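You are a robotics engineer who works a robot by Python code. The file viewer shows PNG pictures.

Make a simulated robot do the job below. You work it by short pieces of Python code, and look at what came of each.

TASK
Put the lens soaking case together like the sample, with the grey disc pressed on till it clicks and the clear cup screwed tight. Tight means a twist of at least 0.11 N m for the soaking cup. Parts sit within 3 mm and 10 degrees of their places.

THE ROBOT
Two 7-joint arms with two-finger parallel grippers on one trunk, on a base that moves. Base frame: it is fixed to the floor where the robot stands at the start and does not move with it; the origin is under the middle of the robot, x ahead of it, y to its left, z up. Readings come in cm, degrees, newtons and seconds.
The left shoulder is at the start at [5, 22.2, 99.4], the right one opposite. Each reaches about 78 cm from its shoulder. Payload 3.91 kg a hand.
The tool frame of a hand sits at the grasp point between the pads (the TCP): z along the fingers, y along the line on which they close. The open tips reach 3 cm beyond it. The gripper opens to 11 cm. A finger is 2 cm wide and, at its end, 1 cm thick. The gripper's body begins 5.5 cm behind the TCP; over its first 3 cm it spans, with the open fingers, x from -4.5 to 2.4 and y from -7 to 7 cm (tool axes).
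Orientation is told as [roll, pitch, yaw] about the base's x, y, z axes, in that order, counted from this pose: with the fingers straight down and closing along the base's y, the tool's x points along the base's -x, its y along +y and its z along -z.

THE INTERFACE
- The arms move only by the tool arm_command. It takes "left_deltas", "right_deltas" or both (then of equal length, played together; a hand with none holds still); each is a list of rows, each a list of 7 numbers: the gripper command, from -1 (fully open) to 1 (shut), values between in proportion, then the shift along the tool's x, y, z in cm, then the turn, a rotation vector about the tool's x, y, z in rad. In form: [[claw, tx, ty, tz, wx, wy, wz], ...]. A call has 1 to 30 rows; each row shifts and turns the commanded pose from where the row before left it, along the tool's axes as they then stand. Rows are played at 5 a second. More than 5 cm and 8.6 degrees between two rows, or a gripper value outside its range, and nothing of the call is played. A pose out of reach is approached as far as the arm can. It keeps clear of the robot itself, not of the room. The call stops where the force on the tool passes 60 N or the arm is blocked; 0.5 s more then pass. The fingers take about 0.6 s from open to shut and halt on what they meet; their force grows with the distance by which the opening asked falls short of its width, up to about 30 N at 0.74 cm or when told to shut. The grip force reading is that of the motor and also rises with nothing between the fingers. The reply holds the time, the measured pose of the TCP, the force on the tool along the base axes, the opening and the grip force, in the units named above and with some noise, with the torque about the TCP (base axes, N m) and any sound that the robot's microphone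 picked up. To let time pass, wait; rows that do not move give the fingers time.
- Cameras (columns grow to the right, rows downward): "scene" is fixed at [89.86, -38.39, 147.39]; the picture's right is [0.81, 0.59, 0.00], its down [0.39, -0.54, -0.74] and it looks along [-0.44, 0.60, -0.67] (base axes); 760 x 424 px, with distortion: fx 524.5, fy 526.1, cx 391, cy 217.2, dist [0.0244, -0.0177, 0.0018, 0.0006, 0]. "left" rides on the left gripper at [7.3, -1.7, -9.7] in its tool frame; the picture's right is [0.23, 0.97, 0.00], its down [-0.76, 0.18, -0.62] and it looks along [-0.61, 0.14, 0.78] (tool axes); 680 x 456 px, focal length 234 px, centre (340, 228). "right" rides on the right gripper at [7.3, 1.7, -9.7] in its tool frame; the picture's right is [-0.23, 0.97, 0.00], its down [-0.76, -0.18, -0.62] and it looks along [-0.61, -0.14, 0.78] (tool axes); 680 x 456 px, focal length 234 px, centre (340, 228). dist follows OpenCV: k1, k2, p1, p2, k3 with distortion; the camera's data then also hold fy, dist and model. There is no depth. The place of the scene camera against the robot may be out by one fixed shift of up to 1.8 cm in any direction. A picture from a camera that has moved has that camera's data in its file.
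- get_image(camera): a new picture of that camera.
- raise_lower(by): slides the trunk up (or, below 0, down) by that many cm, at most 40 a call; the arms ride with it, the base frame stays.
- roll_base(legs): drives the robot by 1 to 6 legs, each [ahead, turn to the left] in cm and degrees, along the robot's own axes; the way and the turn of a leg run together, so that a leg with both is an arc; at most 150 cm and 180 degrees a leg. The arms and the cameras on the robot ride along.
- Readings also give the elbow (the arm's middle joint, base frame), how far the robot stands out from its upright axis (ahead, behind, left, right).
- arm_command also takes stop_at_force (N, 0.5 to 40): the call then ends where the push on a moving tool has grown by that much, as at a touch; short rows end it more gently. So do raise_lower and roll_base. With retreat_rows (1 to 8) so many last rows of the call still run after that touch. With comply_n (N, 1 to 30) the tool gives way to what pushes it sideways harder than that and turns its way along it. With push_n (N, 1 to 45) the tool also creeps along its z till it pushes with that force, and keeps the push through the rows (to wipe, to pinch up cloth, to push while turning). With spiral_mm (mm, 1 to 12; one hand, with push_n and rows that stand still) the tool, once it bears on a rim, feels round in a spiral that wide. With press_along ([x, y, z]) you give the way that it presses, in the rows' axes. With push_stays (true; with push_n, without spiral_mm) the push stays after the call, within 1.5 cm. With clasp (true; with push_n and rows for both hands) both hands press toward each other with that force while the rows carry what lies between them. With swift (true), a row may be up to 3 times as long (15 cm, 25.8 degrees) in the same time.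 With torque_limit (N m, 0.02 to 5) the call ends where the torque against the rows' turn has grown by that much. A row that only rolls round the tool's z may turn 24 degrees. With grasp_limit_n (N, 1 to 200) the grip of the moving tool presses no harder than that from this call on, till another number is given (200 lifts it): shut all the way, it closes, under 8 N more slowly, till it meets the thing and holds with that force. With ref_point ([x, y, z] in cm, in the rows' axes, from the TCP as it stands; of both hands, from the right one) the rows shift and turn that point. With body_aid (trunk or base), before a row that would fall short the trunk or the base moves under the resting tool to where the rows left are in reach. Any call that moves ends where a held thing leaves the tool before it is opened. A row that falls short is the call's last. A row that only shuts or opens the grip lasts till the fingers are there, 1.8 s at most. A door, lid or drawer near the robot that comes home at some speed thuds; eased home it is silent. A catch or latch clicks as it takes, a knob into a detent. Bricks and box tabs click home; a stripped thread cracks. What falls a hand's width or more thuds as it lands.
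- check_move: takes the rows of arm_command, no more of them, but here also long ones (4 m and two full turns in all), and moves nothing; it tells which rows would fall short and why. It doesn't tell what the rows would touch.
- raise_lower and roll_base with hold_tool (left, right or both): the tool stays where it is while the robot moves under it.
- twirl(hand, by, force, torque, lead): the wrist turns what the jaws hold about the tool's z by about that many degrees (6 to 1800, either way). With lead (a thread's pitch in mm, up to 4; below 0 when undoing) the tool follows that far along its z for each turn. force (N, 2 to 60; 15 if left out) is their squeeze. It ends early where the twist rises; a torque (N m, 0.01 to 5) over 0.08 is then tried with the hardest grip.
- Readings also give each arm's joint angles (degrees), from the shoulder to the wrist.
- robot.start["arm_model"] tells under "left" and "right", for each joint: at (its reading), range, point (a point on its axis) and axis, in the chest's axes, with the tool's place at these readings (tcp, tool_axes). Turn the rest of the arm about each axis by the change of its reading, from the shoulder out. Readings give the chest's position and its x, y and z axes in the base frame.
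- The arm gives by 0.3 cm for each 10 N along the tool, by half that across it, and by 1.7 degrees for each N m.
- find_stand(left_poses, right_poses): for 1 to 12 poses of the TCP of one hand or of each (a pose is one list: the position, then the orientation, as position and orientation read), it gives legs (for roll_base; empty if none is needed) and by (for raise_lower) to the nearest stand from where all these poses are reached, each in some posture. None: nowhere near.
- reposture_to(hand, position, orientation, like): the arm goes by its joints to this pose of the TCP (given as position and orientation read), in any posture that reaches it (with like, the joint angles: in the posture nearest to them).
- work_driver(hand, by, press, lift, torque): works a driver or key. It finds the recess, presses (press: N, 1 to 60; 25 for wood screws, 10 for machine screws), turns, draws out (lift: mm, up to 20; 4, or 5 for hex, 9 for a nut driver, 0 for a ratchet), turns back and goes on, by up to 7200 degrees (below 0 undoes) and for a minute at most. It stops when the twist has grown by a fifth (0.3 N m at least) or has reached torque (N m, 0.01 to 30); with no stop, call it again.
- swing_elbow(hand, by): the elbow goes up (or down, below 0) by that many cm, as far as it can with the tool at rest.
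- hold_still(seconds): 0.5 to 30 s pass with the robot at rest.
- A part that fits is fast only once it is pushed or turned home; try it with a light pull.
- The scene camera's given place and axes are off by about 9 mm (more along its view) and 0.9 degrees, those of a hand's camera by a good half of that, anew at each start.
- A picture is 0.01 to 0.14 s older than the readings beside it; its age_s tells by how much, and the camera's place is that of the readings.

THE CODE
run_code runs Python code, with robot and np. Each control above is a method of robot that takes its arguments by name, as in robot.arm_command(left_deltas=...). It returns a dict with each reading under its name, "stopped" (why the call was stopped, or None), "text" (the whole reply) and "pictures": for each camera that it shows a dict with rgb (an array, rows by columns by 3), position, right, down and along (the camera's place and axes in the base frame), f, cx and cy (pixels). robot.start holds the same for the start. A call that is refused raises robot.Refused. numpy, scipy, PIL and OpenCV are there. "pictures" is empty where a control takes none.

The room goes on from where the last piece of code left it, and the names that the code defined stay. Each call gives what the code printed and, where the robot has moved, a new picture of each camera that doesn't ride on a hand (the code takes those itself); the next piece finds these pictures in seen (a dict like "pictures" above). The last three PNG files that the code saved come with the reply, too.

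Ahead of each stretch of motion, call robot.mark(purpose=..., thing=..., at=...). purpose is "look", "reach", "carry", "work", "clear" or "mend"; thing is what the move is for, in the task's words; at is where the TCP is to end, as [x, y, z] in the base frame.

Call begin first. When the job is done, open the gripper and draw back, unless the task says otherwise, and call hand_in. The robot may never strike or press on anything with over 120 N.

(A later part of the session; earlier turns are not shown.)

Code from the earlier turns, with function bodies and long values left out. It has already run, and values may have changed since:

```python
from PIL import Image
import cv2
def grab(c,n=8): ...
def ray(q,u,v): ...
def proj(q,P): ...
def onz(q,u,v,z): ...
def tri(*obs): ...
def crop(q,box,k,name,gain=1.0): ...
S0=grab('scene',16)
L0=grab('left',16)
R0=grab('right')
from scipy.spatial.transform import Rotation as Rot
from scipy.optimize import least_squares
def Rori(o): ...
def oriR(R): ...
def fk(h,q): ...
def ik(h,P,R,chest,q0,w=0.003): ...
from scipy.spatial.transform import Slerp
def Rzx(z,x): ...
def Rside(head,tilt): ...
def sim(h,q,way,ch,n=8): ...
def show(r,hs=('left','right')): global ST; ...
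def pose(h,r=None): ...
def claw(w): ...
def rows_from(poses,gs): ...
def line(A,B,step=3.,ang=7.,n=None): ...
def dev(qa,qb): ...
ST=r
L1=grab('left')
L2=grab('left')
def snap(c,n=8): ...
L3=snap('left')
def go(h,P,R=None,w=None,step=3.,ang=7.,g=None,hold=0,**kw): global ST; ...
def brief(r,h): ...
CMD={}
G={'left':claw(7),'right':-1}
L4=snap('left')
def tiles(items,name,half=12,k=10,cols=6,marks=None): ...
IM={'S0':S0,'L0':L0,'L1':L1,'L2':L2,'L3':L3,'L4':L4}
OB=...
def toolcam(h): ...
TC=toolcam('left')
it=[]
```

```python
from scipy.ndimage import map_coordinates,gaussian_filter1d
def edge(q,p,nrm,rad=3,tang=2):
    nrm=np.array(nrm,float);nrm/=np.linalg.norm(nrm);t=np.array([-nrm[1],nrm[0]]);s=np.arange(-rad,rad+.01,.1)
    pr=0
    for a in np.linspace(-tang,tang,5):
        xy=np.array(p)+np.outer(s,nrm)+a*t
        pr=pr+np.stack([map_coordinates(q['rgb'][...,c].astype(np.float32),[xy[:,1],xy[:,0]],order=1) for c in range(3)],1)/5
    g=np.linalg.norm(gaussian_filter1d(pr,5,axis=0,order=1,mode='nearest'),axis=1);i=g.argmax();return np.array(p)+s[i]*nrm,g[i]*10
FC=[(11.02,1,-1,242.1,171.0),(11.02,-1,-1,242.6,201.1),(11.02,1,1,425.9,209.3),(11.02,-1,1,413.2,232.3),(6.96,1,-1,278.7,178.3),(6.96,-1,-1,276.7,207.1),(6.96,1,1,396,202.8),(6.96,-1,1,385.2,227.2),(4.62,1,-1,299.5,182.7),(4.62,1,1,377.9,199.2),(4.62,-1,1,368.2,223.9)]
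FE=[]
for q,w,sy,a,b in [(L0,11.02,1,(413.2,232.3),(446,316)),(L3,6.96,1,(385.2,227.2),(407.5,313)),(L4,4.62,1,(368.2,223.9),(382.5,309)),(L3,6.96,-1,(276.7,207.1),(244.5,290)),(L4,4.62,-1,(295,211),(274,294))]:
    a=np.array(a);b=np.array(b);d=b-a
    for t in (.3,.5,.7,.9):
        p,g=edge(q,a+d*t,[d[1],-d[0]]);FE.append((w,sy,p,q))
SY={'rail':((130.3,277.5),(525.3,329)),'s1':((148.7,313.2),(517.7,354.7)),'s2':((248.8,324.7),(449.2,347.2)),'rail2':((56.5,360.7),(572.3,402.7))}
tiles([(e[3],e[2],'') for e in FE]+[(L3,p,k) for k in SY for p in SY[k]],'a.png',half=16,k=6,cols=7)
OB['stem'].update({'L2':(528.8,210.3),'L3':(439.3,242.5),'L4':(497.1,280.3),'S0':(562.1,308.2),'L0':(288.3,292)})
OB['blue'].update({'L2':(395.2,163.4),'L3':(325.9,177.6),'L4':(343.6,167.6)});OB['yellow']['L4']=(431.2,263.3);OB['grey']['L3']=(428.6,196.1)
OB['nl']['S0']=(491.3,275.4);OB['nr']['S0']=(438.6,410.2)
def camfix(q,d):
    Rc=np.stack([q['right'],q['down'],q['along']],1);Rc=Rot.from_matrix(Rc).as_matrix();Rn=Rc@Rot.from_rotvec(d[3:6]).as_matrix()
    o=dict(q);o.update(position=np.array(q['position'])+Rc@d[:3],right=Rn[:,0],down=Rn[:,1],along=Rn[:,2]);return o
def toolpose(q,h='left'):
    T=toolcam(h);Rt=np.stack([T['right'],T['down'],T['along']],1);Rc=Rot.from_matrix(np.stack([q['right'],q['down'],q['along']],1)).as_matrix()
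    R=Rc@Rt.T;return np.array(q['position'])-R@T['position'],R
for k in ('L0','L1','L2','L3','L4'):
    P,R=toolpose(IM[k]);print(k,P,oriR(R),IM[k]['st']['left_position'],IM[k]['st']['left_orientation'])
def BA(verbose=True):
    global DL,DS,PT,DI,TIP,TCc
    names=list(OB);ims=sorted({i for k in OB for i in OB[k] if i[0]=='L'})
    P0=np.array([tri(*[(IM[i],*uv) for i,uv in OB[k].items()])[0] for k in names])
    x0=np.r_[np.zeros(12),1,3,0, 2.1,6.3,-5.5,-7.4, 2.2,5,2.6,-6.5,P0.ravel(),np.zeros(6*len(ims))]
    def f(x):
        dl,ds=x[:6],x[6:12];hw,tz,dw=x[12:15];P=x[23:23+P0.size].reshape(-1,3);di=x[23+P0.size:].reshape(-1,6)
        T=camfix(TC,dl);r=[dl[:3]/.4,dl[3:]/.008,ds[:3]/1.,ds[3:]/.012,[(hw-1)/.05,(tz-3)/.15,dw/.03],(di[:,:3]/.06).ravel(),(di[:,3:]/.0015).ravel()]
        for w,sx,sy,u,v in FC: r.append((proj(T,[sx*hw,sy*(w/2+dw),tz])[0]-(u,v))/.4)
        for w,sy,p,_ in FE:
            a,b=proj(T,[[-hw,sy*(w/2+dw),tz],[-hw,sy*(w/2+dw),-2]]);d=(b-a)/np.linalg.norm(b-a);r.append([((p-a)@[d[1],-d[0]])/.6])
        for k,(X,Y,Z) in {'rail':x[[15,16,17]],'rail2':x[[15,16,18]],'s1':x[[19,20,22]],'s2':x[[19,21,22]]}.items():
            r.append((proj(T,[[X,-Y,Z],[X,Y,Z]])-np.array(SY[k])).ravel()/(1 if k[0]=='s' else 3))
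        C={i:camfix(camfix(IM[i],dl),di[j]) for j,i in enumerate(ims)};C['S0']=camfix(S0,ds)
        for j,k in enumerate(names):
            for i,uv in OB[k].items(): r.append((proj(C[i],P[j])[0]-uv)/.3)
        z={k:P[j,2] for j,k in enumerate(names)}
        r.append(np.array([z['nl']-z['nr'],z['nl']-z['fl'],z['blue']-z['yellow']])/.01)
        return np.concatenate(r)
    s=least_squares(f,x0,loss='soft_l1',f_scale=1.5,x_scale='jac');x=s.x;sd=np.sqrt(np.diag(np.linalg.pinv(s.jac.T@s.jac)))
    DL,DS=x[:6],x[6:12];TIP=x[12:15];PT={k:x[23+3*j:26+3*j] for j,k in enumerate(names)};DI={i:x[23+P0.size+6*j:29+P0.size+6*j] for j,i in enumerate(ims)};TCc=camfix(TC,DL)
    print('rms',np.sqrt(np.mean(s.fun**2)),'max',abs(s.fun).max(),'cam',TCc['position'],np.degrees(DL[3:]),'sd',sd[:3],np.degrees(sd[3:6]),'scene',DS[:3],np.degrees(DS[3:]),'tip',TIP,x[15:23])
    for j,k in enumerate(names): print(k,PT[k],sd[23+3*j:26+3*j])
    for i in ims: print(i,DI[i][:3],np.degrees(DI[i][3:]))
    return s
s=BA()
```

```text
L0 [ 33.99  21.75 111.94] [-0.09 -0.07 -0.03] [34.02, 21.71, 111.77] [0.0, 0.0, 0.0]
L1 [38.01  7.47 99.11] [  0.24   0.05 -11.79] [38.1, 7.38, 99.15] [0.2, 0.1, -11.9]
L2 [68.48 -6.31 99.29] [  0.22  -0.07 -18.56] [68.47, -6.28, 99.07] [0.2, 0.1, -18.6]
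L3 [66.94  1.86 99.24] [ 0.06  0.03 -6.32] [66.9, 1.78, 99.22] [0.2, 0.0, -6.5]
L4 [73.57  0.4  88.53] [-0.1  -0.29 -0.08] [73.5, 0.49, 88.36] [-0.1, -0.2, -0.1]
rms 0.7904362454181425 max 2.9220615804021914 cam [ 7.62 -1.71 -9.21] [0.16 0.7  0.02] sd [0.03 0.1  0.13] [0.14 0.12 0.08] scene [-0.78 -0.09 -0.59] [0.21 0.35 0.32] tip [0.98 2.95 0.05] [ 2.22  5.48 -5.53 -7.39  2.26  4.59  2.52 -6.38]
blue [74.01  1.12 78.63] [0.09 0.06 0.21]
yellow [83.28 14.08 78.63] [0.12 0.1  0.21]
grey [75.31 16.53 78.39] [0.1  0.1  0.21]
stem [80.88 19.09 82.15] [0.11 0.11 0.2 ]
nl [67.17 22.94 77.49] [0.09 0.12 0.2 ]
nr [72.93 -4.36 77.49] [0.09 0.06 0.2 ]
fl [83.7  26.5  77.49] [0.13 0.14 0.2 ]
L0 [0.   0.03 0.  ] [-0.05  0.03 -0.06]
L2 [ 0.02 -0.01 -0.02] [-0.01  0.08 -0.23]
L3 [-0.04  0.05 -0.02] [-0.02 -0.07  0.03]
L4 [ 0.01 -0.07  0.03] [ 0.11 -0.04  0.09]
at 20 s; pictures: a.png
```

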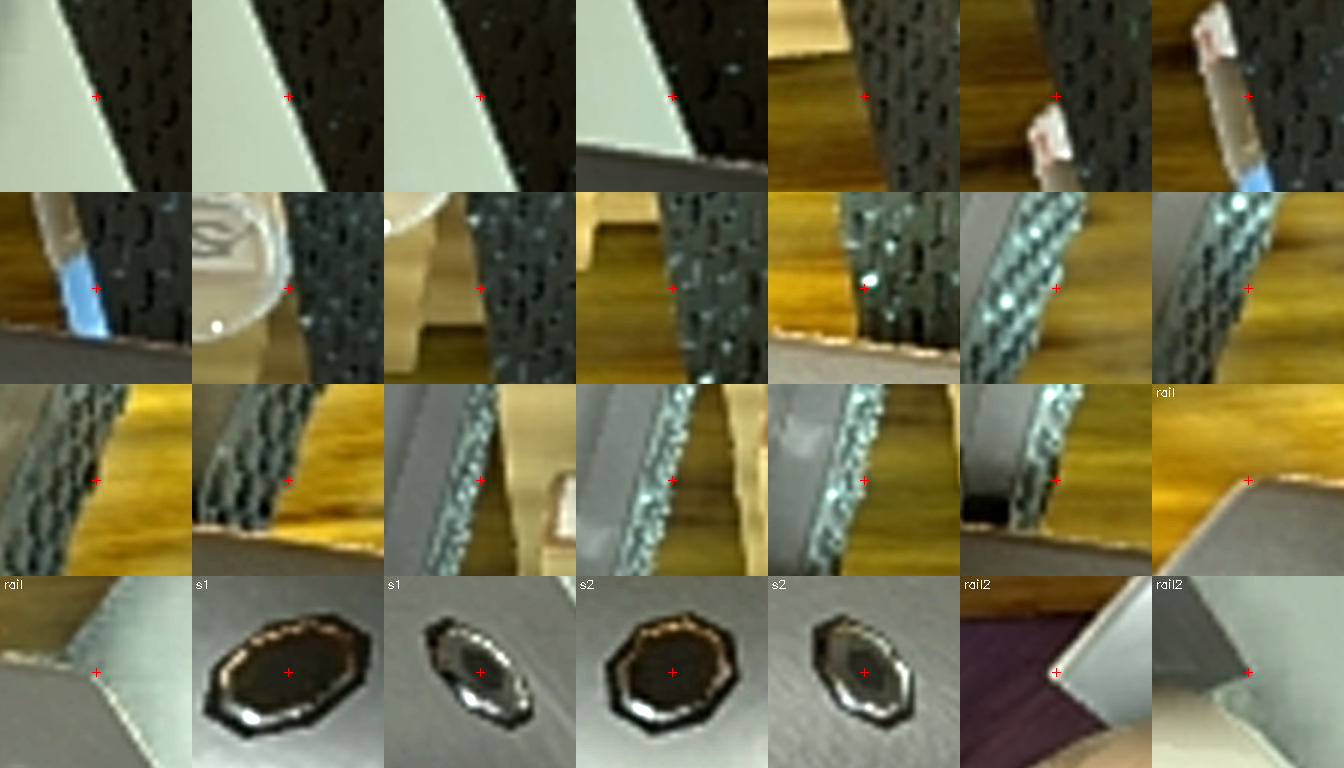

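```python
D0=Rori([0,0,0])
robot.mark(purpose='reach',thing='blue lens basket',at=[74.0,1.12,80.75])
r=go('left',[74.0,1.12,80.75],D0,w=3.8,step=1.5,stop_at_force=6)
L5=snap('left');IM['L5']=L5
crop(L5,(0,0,680,456),2,'b.png');crop(L5,(280,160,410,260),10,'a.png',1.4)
print(toolpose(L5)[0],{k:proj(camfix(L5,DL),PT[k])[0] for k in PT})
```

```text
t 23.1 left [74.12, 1.1, 80.68] [0.3, 0.2, 0.4] F [0.2, 0.4, 0.2] M [-0.01, 0.01, 0.01] w 3.82 0.1 q [69.5, 20.8, -91.1, 84.3, -108.4, 80.4, -119.8] el [58.13, 24.56, 105.36]
   left joints allow a turn about the tool's z of [50.0, -320.0]
[74.22  1.16 80.77] {'blue': array([336.12, 209.32]), 'yellow': array([451.55, 319.78]), 'grey': array([537.87, 262.74]), 'stem': array([544.95, 353.69]), 'nl': array([719.79, 175.79]), 'nr': array([244.05, 162.91]), 'fl': array([551.83, 325.72])}
at 23 s; pictures: scene, b.png, a.png
```

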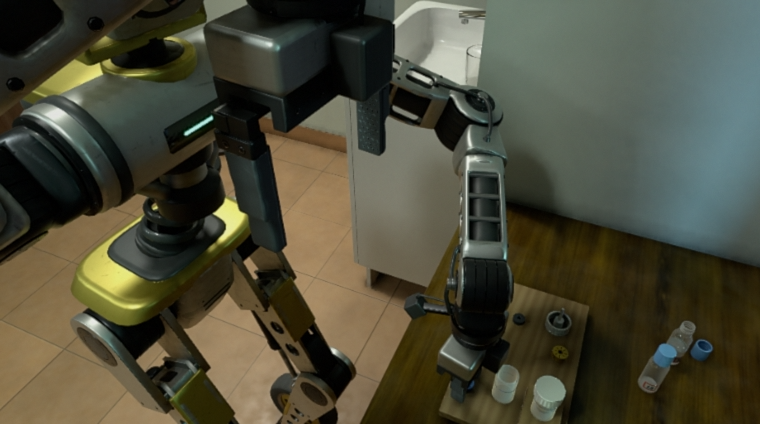

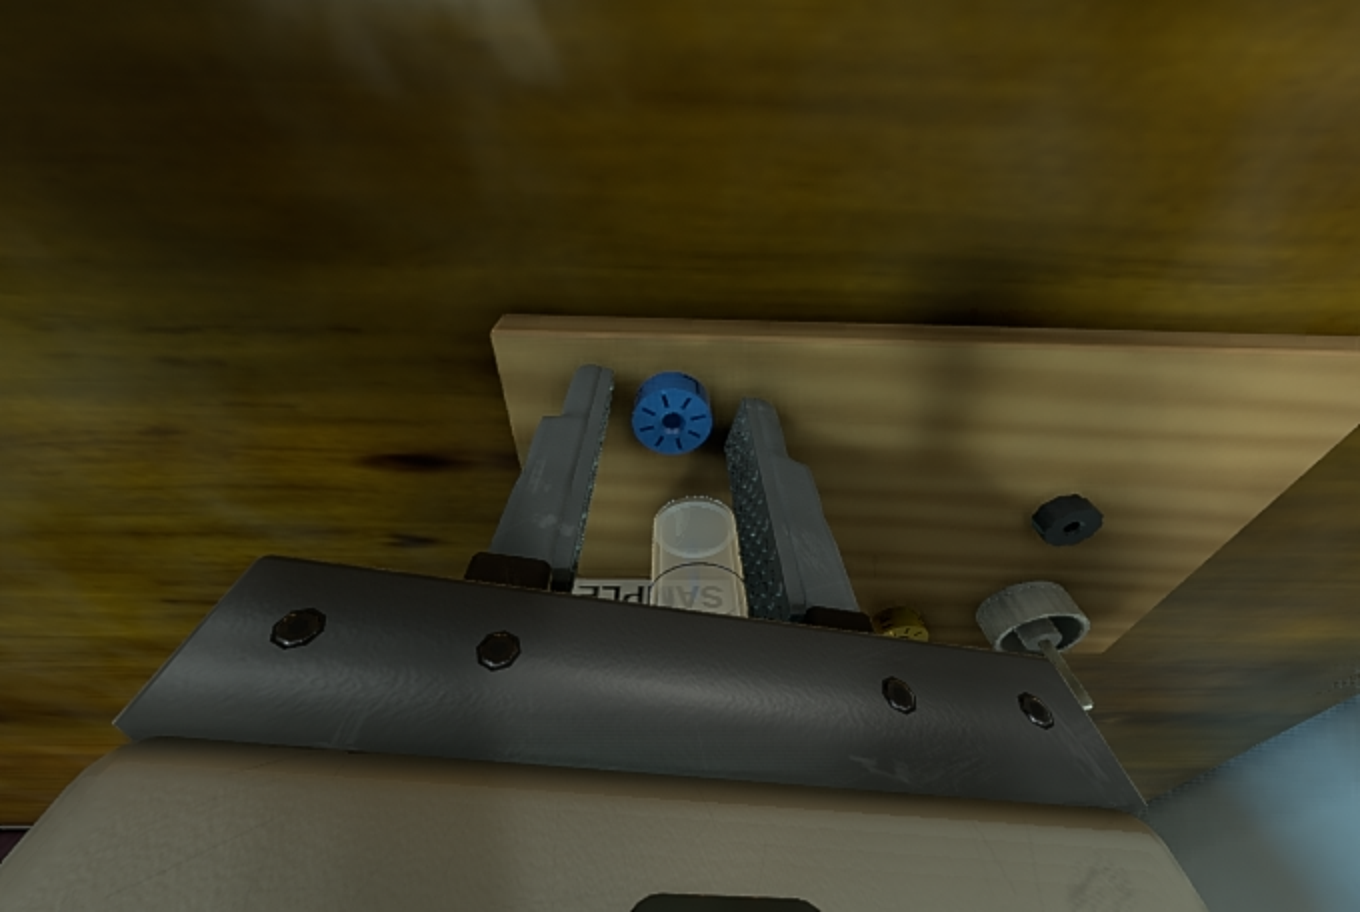

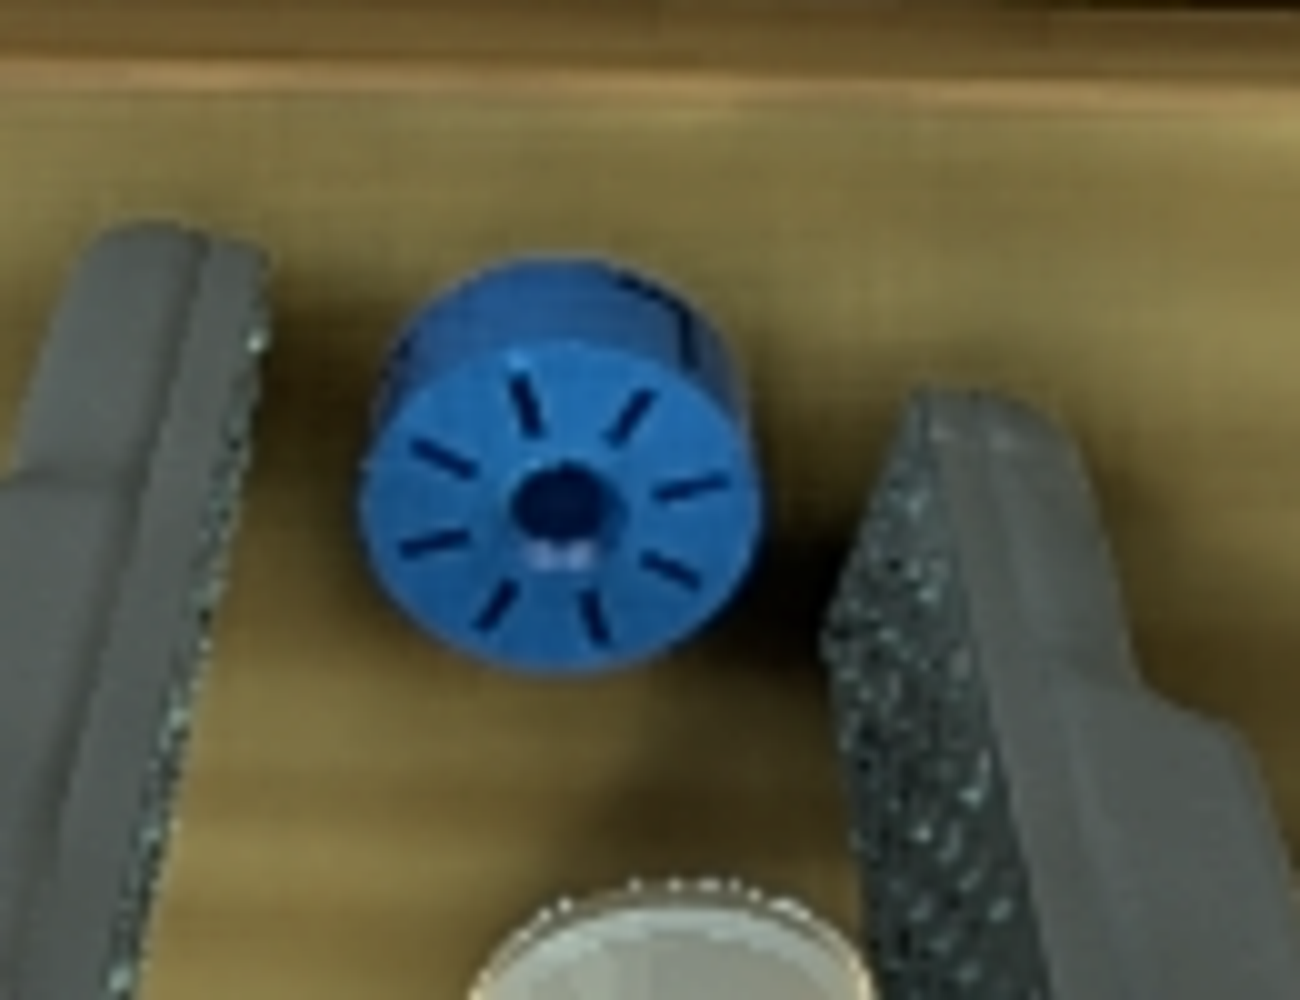

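```python
OB['blue']['L5']=(335.7,210.4);OB['grey']['L5']=(536.7,262.7);OB['stem']['L5']=(543.3,353);OB['nr']['L5']=(245.2,165.5);OB['fl']['L5']=(550.8,325.8)
tiles([(L5,OB[k]['L5'],k) for k in OB if 'L5' in OB[k]],'a.png',half=12)
s=BA()
a=L4['rgb'][250:310,305:365][::-1,::-1].astype(float);a=np.clip((a-40)*1.9,0,255).astype(np.uint8)
Image.fromarray(a).resize((900,900),Image.BICUBIC).save('b.png')
```

```text
rms 0.792272736077806 max 2.920440840408079 cam [ 7.62 -1.72 -9.2 ] [0.12 0.71 0.01] sd [0.03 0.1  0.13] [0.12 0.11 0.08] scene [-0.68 -0.07 -0.8 ] [0.21 0.31 0.3 ] tip [0.98 2.95 0.05] [ 2.23  5.49 -5.52 -7.39  2.26  4.6   2.53 -6.37]
blue [74.09  1.13 78.54] [0.08 0.04 0.19]
yellow [83.38 14.14 78.54] [0.11 0.09 0.19]
grey [75.37 16.59 78.31] [0.08 0.09 0.19]
stem [80.98 19.18 82.06] [0.1  0.1  0.18]
nl [67.22 22.99 77.43] [0.08 0.1  0.19]
nr [73.02 -4.36 77.42] [0.08 0.05 0.19]
fl [83.8  26.58 77.43] [0.11 0.13 0.19]
L0 [0.01 0.02 0.  ] [-0.03  0.05 -0.06]
L2 [ 0.02  0.   -0.01] [-0.03  0.07 -0.24]
L3 [-0.04  0.06 -0.  ] [-0.04 -0.06  0.01]
L4 [ 0.01 -0.05  0.08] [ 0.11 -0.04  0.06]
L5 [ 0.   -0.04 -0.07] [ 0.02 -0.02  0.05]
at 23 s; pictures: a.png, b.png
```

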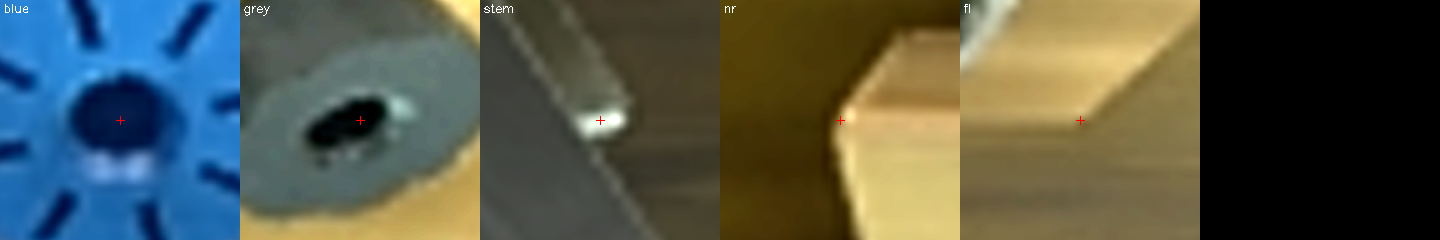

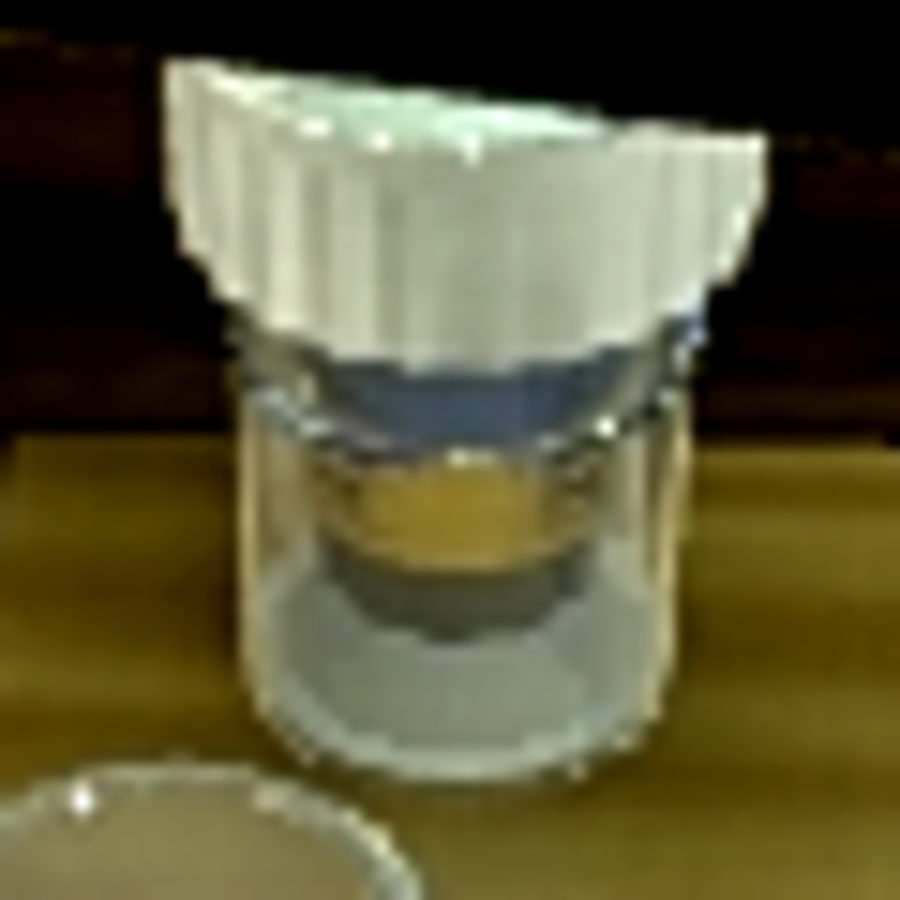

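```python
def cmd(h,rows,**kw):
    global ST
    r=robot.arm_command(**{h+'_deltas':rows},**kw);ST=r;G[h]=rows[-1][0];brief(r,h);return r
def bez(A,ctrl,B,n=None,step=2.5,ang=6.,rs=(0,1)):
    from math import comb
    C=np.array([A[0]]+list(ctrl)+[B[0]],float);m=len(C)-1;t=np.linspace(0,1,300)
    X=sum(comb(m,i)*np.outer(t**i*(1-t)**(m-i),C[i]) for i in range(m+1));s=np.r_[0,np.cumsum(np.linalg.norm(np.diff(X,axis=0),axis=1))]
    a=np.degrees(Rot.from_matrix(A[1].T@B[1]).magnitude())
    n=n or int(np.ceil(max(s[-1]/step,a/ang/(rs[1]-rs[0]),3)))
    u=np.linspace(0,1,n+1);u=.5*u+.5*(3*u**2-2*u**3);sl=Slerp([0,1],Rot.from_matrix([A[1],B[1]]))
    return [(np.array([np.interp(x*s[-1],s,X[:,k]) for k in range(3)]),sl(np.clip((x-rs[0])/(rs[1]-rs[0]),0,1)).as_matrix()) for x in u]
r=cmd('left',[[1,0,0,0,0,0,0]],grasp_limit_n=15)
L6=snap('left');IM['L6']=L6
crop(L6,(280,160,410,260),8,'c.png',1.4)
assert 1.8<r['left_gripper_width']<2.7
robot.mark(purpose='carry',thing='blue lens basket',at=[81,19.15,82.6])
ps=bez(pose('left'),[[74.1,1.1,87.5],[77,9,89.5]],([80.98,19.15,88.3],D0))
r=cmd('left',rows_from(ps,[1]*30))
L7=snap('left',16);IM['L7']=L7
crop(L7,(0,0,680,456),2,'b.png');crop(L7,(280,120,410,240),9,'a.png',1.4)
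print(toolpose(L7)[0],{k:proj(camfix(L7,DL),PT[k])[0] for k in PT})
```

```text
t 24.5 left [74.11, 1.09, 80.67] [0.3, 0.2, 0.4] F [0.2, -1.1, 0.6] M [-0.01, -0.03, -0.01] w 2.25 13.1 q [69.5, 20.8, -91.1, 84.3, -108.4, 80.4, -119.8] el [58.13, 24.56, 105.36]
   left_mean force [0.01, 0.24, -0.01]
   right_mean force [0.2, -0.09, -0.16]
   left joints allow a turn about the tool's z of [50.0, -320.0]
t 27.0 left [80.97, 19.1, 88.42] [0.0, -0.1, -0.1] F [-0.4, 0.5, 0.0] M [0.03, -0.03, 0.02] w 2.24 12.8 q [77.7, 37.5, -84.9, 73.6, -98.6, 84.8, -149.5] el [54.95, 32.04, 110.23]
   left joints allow a turn about the tool's z of [20.0, -320.0]
[80.96 19.19 88.5 ] {'blue': array([ 45.8 , -28.53]), 'yellow': array([274.13, 172.92]), 'grey': array([317.83,  74.48]), 'stem': array([336.08, 178.97]), 'nl': array([458.59, -66.03]), 'nr': array([-64.97, -87.85]), 'fl': array([402.  , 197.94])}
at 27 s; pictures: scene, c.png, b.png, a.png
```

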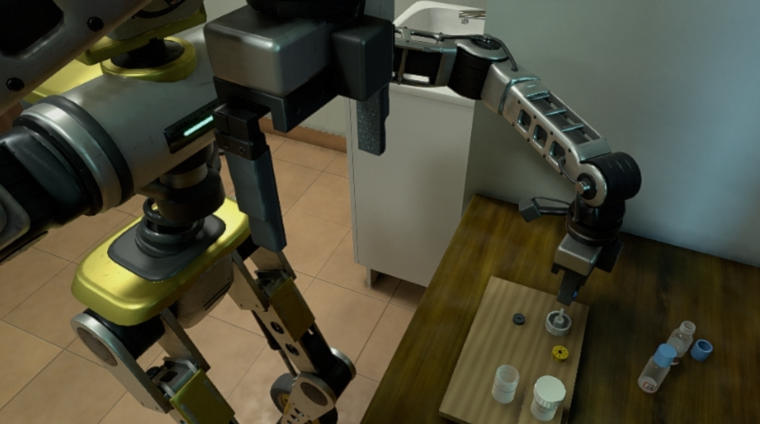

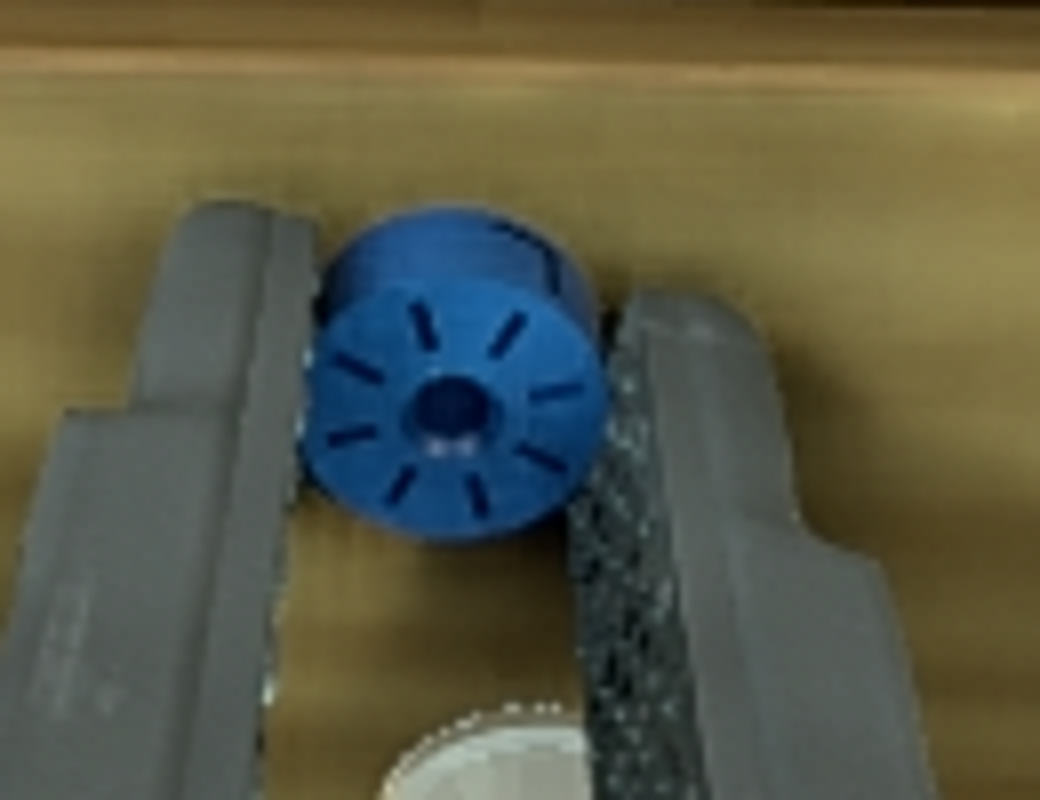

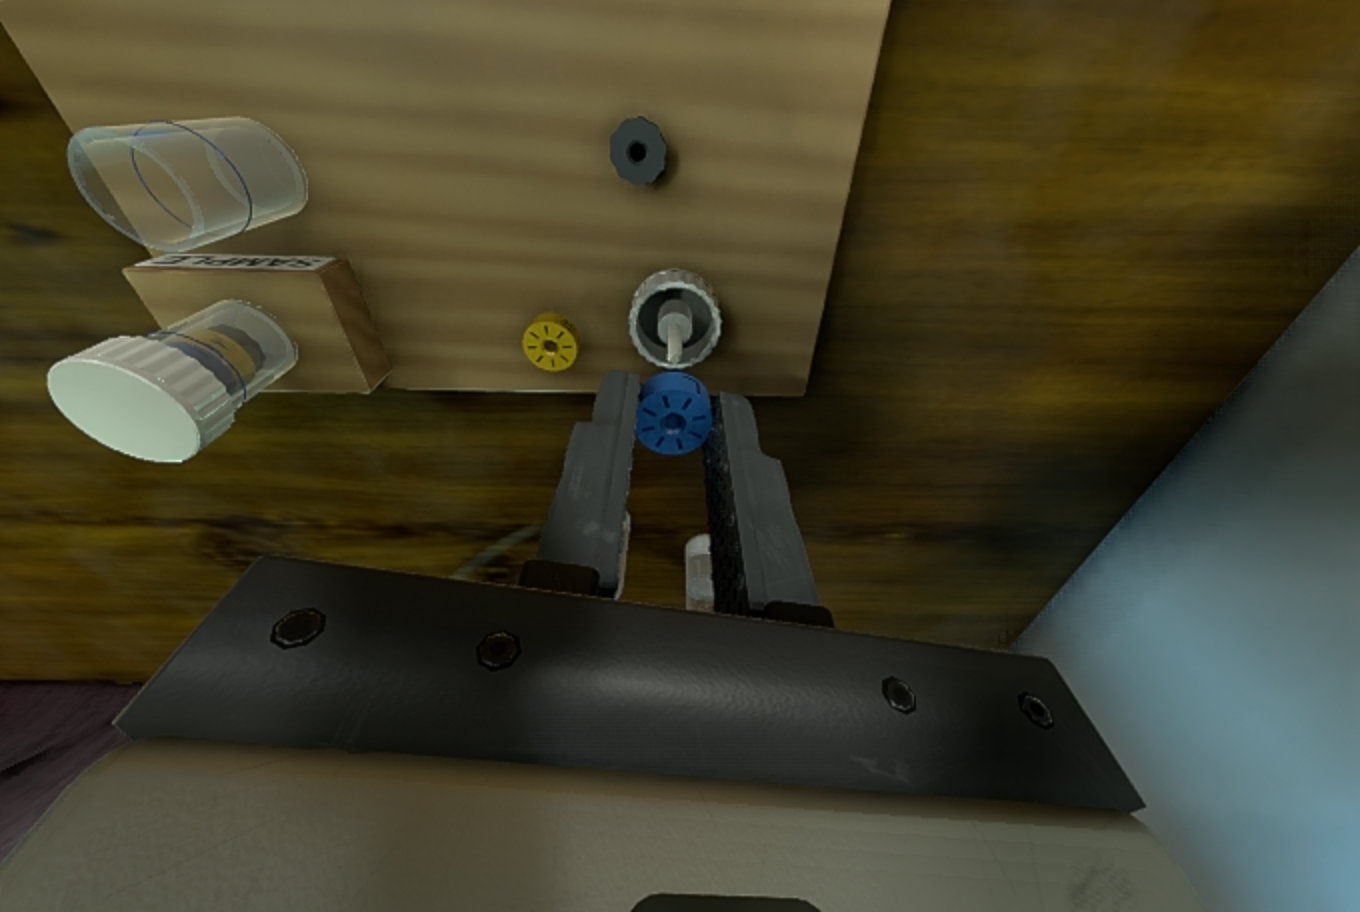

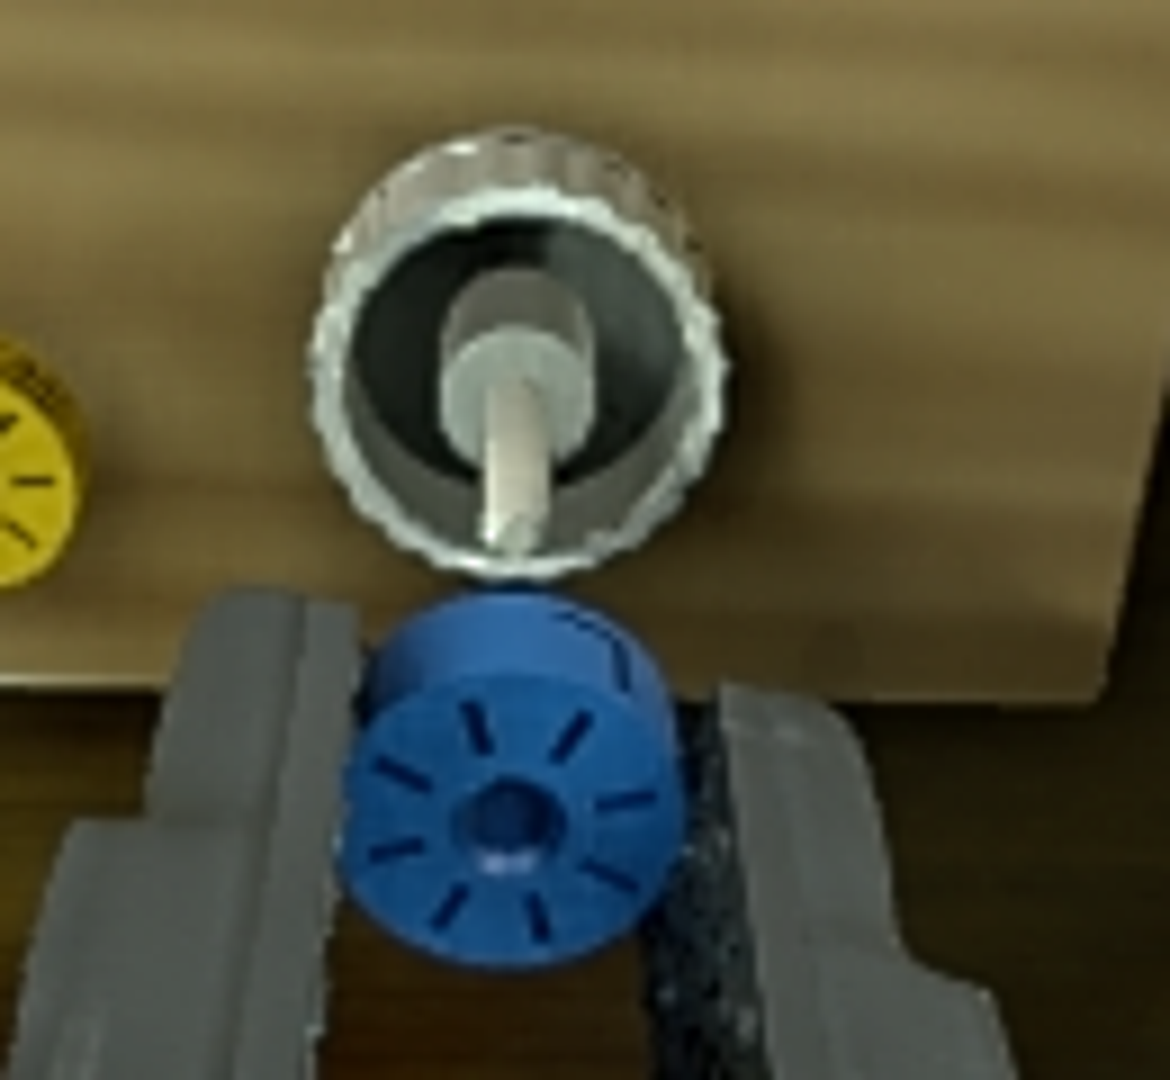

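```python
OB['stem']['L7']=(336.2,179.0);OB['yellow']['L7']=(274.7,172.7);OB['grey']['L7']=(318.2,75.6);OB['fl']['L7']=(401.8,197.6)
s=BA()
def cam(k): return camfix(camfix(IM[k],DL),DI[k]) if k in DI else camfix(IM[k],DL)
Sc=camfix(S0,DS)
def intool(k,P):
    c=cam(k);Rc=np.stack([c['right'],c['down'],c['along']],1);Rt=np.stack([TCc['right'],TCc['down'],TCc['along']],1)
    return TCc['position']+Rt@Rc.T@(np.array(P)-c['position'])
b5=intool('L5',PT['blue']);print('blue in tool before',b5,'held',onz(TCc,336.4,210.6,b5[2]),'stem in tool',intool('L7',PT['stem']))
print('sample top',tri((Sc,549.7,387.7),(cam('L3'),328.7,268.3),(cam('L7'),63,205.5)))
print('cup top',tri((Sc,507.3,373.8),(cam('L4'),353.5,246),(cam('L7'),69,95)))
print('boss',tri((Sc,559,319.3),(cam('L4'),484.3,261),(cam('L7'),337,163.9)))
SP=tri((Sc,549.7,387.7),(cam('L3'),328.7,268.3),(cam('L7'),63,205.5))[0]
def lookat(c,P,half,name,N=800,gain=1.6,up=(0,0,1)):
    P=np.array(P,float);d=P-c['position'];d/=np.linalg.norm(d);x=np.cross(d,up);x/=np.linalg.norm(x);y=np.cross(d,x)
    g=np.linspace(-half,half,N);X=P+g[None,:,None]*x+g[:,None,None]*y;uv=proj(c,X.reshape(-1,3)).reshape(N,N,2).astype(np.float32)
    a=cv2.remap(c['rgb'],uv[...,0],uv[...,1],cv2.INTER_CUBIC);a=np.clip(a*gain,0,255).astype(np.uint8)
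    if name: Image.fromarray(a).save(name)
    return a
lookat(cam('L7'),SP-[0,0,3],3.5,'b.png',gain=2.2)
tiles([(L7,OB[k]['L7'],k) for k in OB if 'L7' in OB[k]]+[(L7,(336.4,210.6),'held')],'a.png',half=14)
```

```text
rms 0.7763903826707813 max 3.0110443645186216 cam [ 7.62 -1.71 -9.2 ] [0.15 0.69 0.01] sd [0.03 0.1  0.13] [0.11 0.1  0.07] scene [-0.64  0.02 -0.84] [0.25 0.29 0.31] tip [0.98 2.95 0.05] [ 2.23  5.48 -5.53 -7.39  2.27  4.59  2.52 -6.38]
blue [74.12  1.13 78.48] [0.06 0.04 0.18]
yellow [83.4  14.15 78.48] [0.08 0.06 0.18]
grey [75.41 16.62 78.24] [0.06 0.05 0.17]
stem [81.01 19.19 82.01] [0.07 0.06 0.17]
nl [67.23 23.02 77.37] [0.07 0.08 0.18]
nr [73.04 -4.37 77.37] [0.07 0.05 0.18]
fl [83.81 26.59 77.37] [0.09 0.08 0.18]
L0 [0.02 0.02 0.01] [-0.03  0.08 -0.06]
L2 [0.02 0.   0.  ] [-0.04  0.06 -0.26]
L3 [-0.04  0.06  0.01] [-0.03 -0.07  0.01]
L4 [ 0.   -0.05  0.11] [ 0.12 -0.04  0.05]
L5 [-0.   -0.05 -0.04] [ 0.02 -0.03  0.05]
L7 [ 0.    0.01 -0.05] [-0.01 -0.01  0.01]
blue in tool before [ 0.03 -0.02  2.29] held [0.03 0.01 2.29] stem in tool [-0.05  0.    6.54]
sample top (array([85.03,  2.77, 85.35]), [0.09, 0.03, 0.07])
cup top (array([79.19,  3.24, 82.54]), [0.06, 0.05, 0.08])
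boss (array([81.05, 19.26, 79.23]), [0.03, 0.01, 0.02])
at 27 s; pictures: b.png, a.png
```

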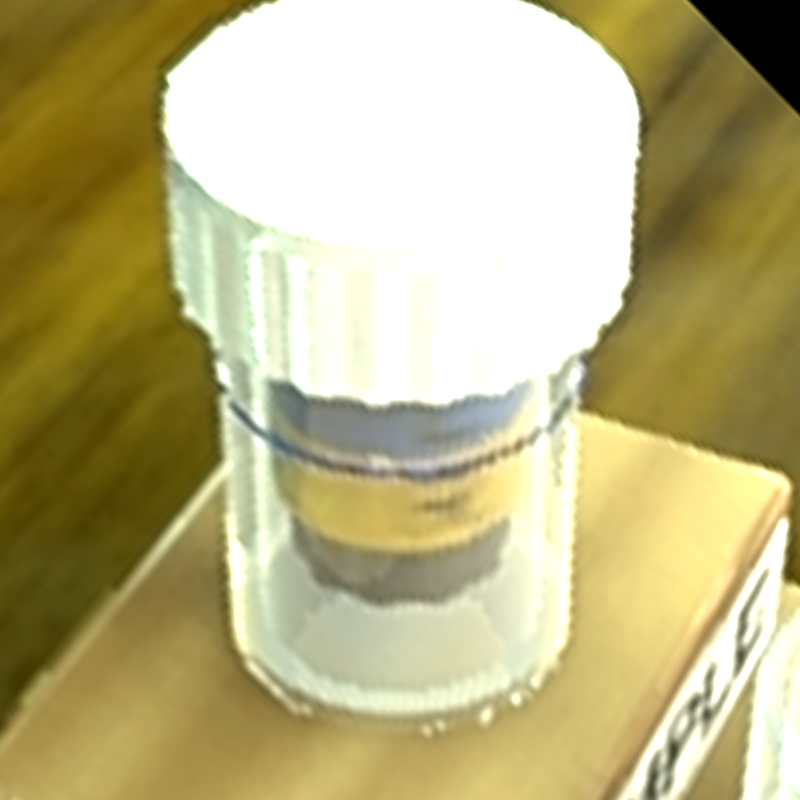

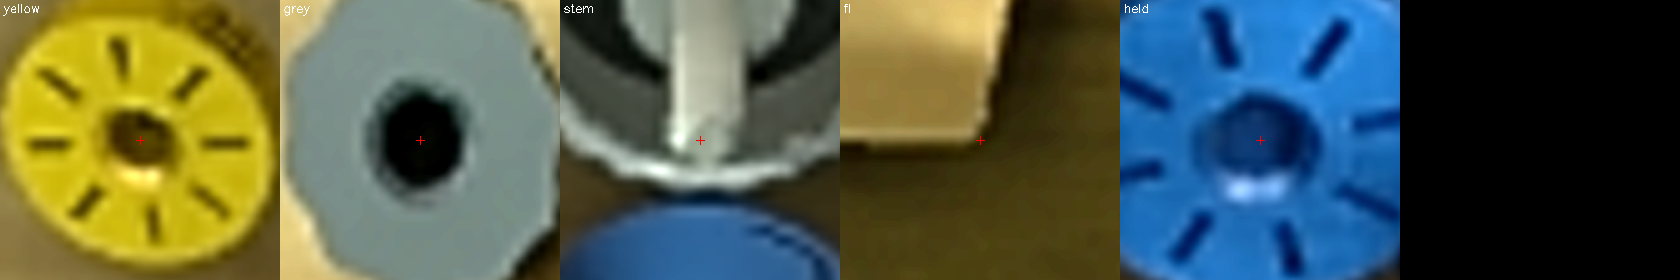

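```python
robot.mark(purpose='carry',thing='blue lens basket',at=[83.42,14.1,81.8])
ps=bez(pose('left'),[[83,15,87.8],[83.42,14.1,86.5]],([83.42,14.1,82.7],D0),step=1.8)
r=cmd('left',rows_from(ps,[1]*30))
L8=snap('left',24);IM['L8']=L8
crop(L8,(0,0,680,456),2,'c.png');crop(L8,(280,140,410,250),9,'a.png',1.4)
lookat(cam('L8'),SP-[0,0,3],2.5,'b.png',gain=1.8);
print(toolpose(L8)[0],{k:proj(camfix(L8,DL),PT[k])[0] for k in PT})
```

```text
t 28.5 left [83.45, 14.24, 82.66] [0.0, -0.1, -0.1] F [0.2, 0.4, 0.7] M [-0.03, 0.03, 0.0] w 2.24 12.4 q [73.2, 25.4, -86.8, 60.4, -101.3, 78.9, -149.8] el [58.35, 26.74, 107.63]
   left joints allow a turn about the tool's z of [20.0, -330.0]
[83.39 14.26 82.72] {'blue': array([  14.19, -121.06]), 'yellow': array([334.7 , 193.94]), 'grey': array([422.51,  58.44]), 'stem': array([440.99, 209.02]), 'nl': array([ 700.12, -181.78]), 'nr': array([-179.65, -231.68]), 'fl': array([488.56, 222.88])}
at 28 s; pictures: scene, c.png, a.png, b.png
```

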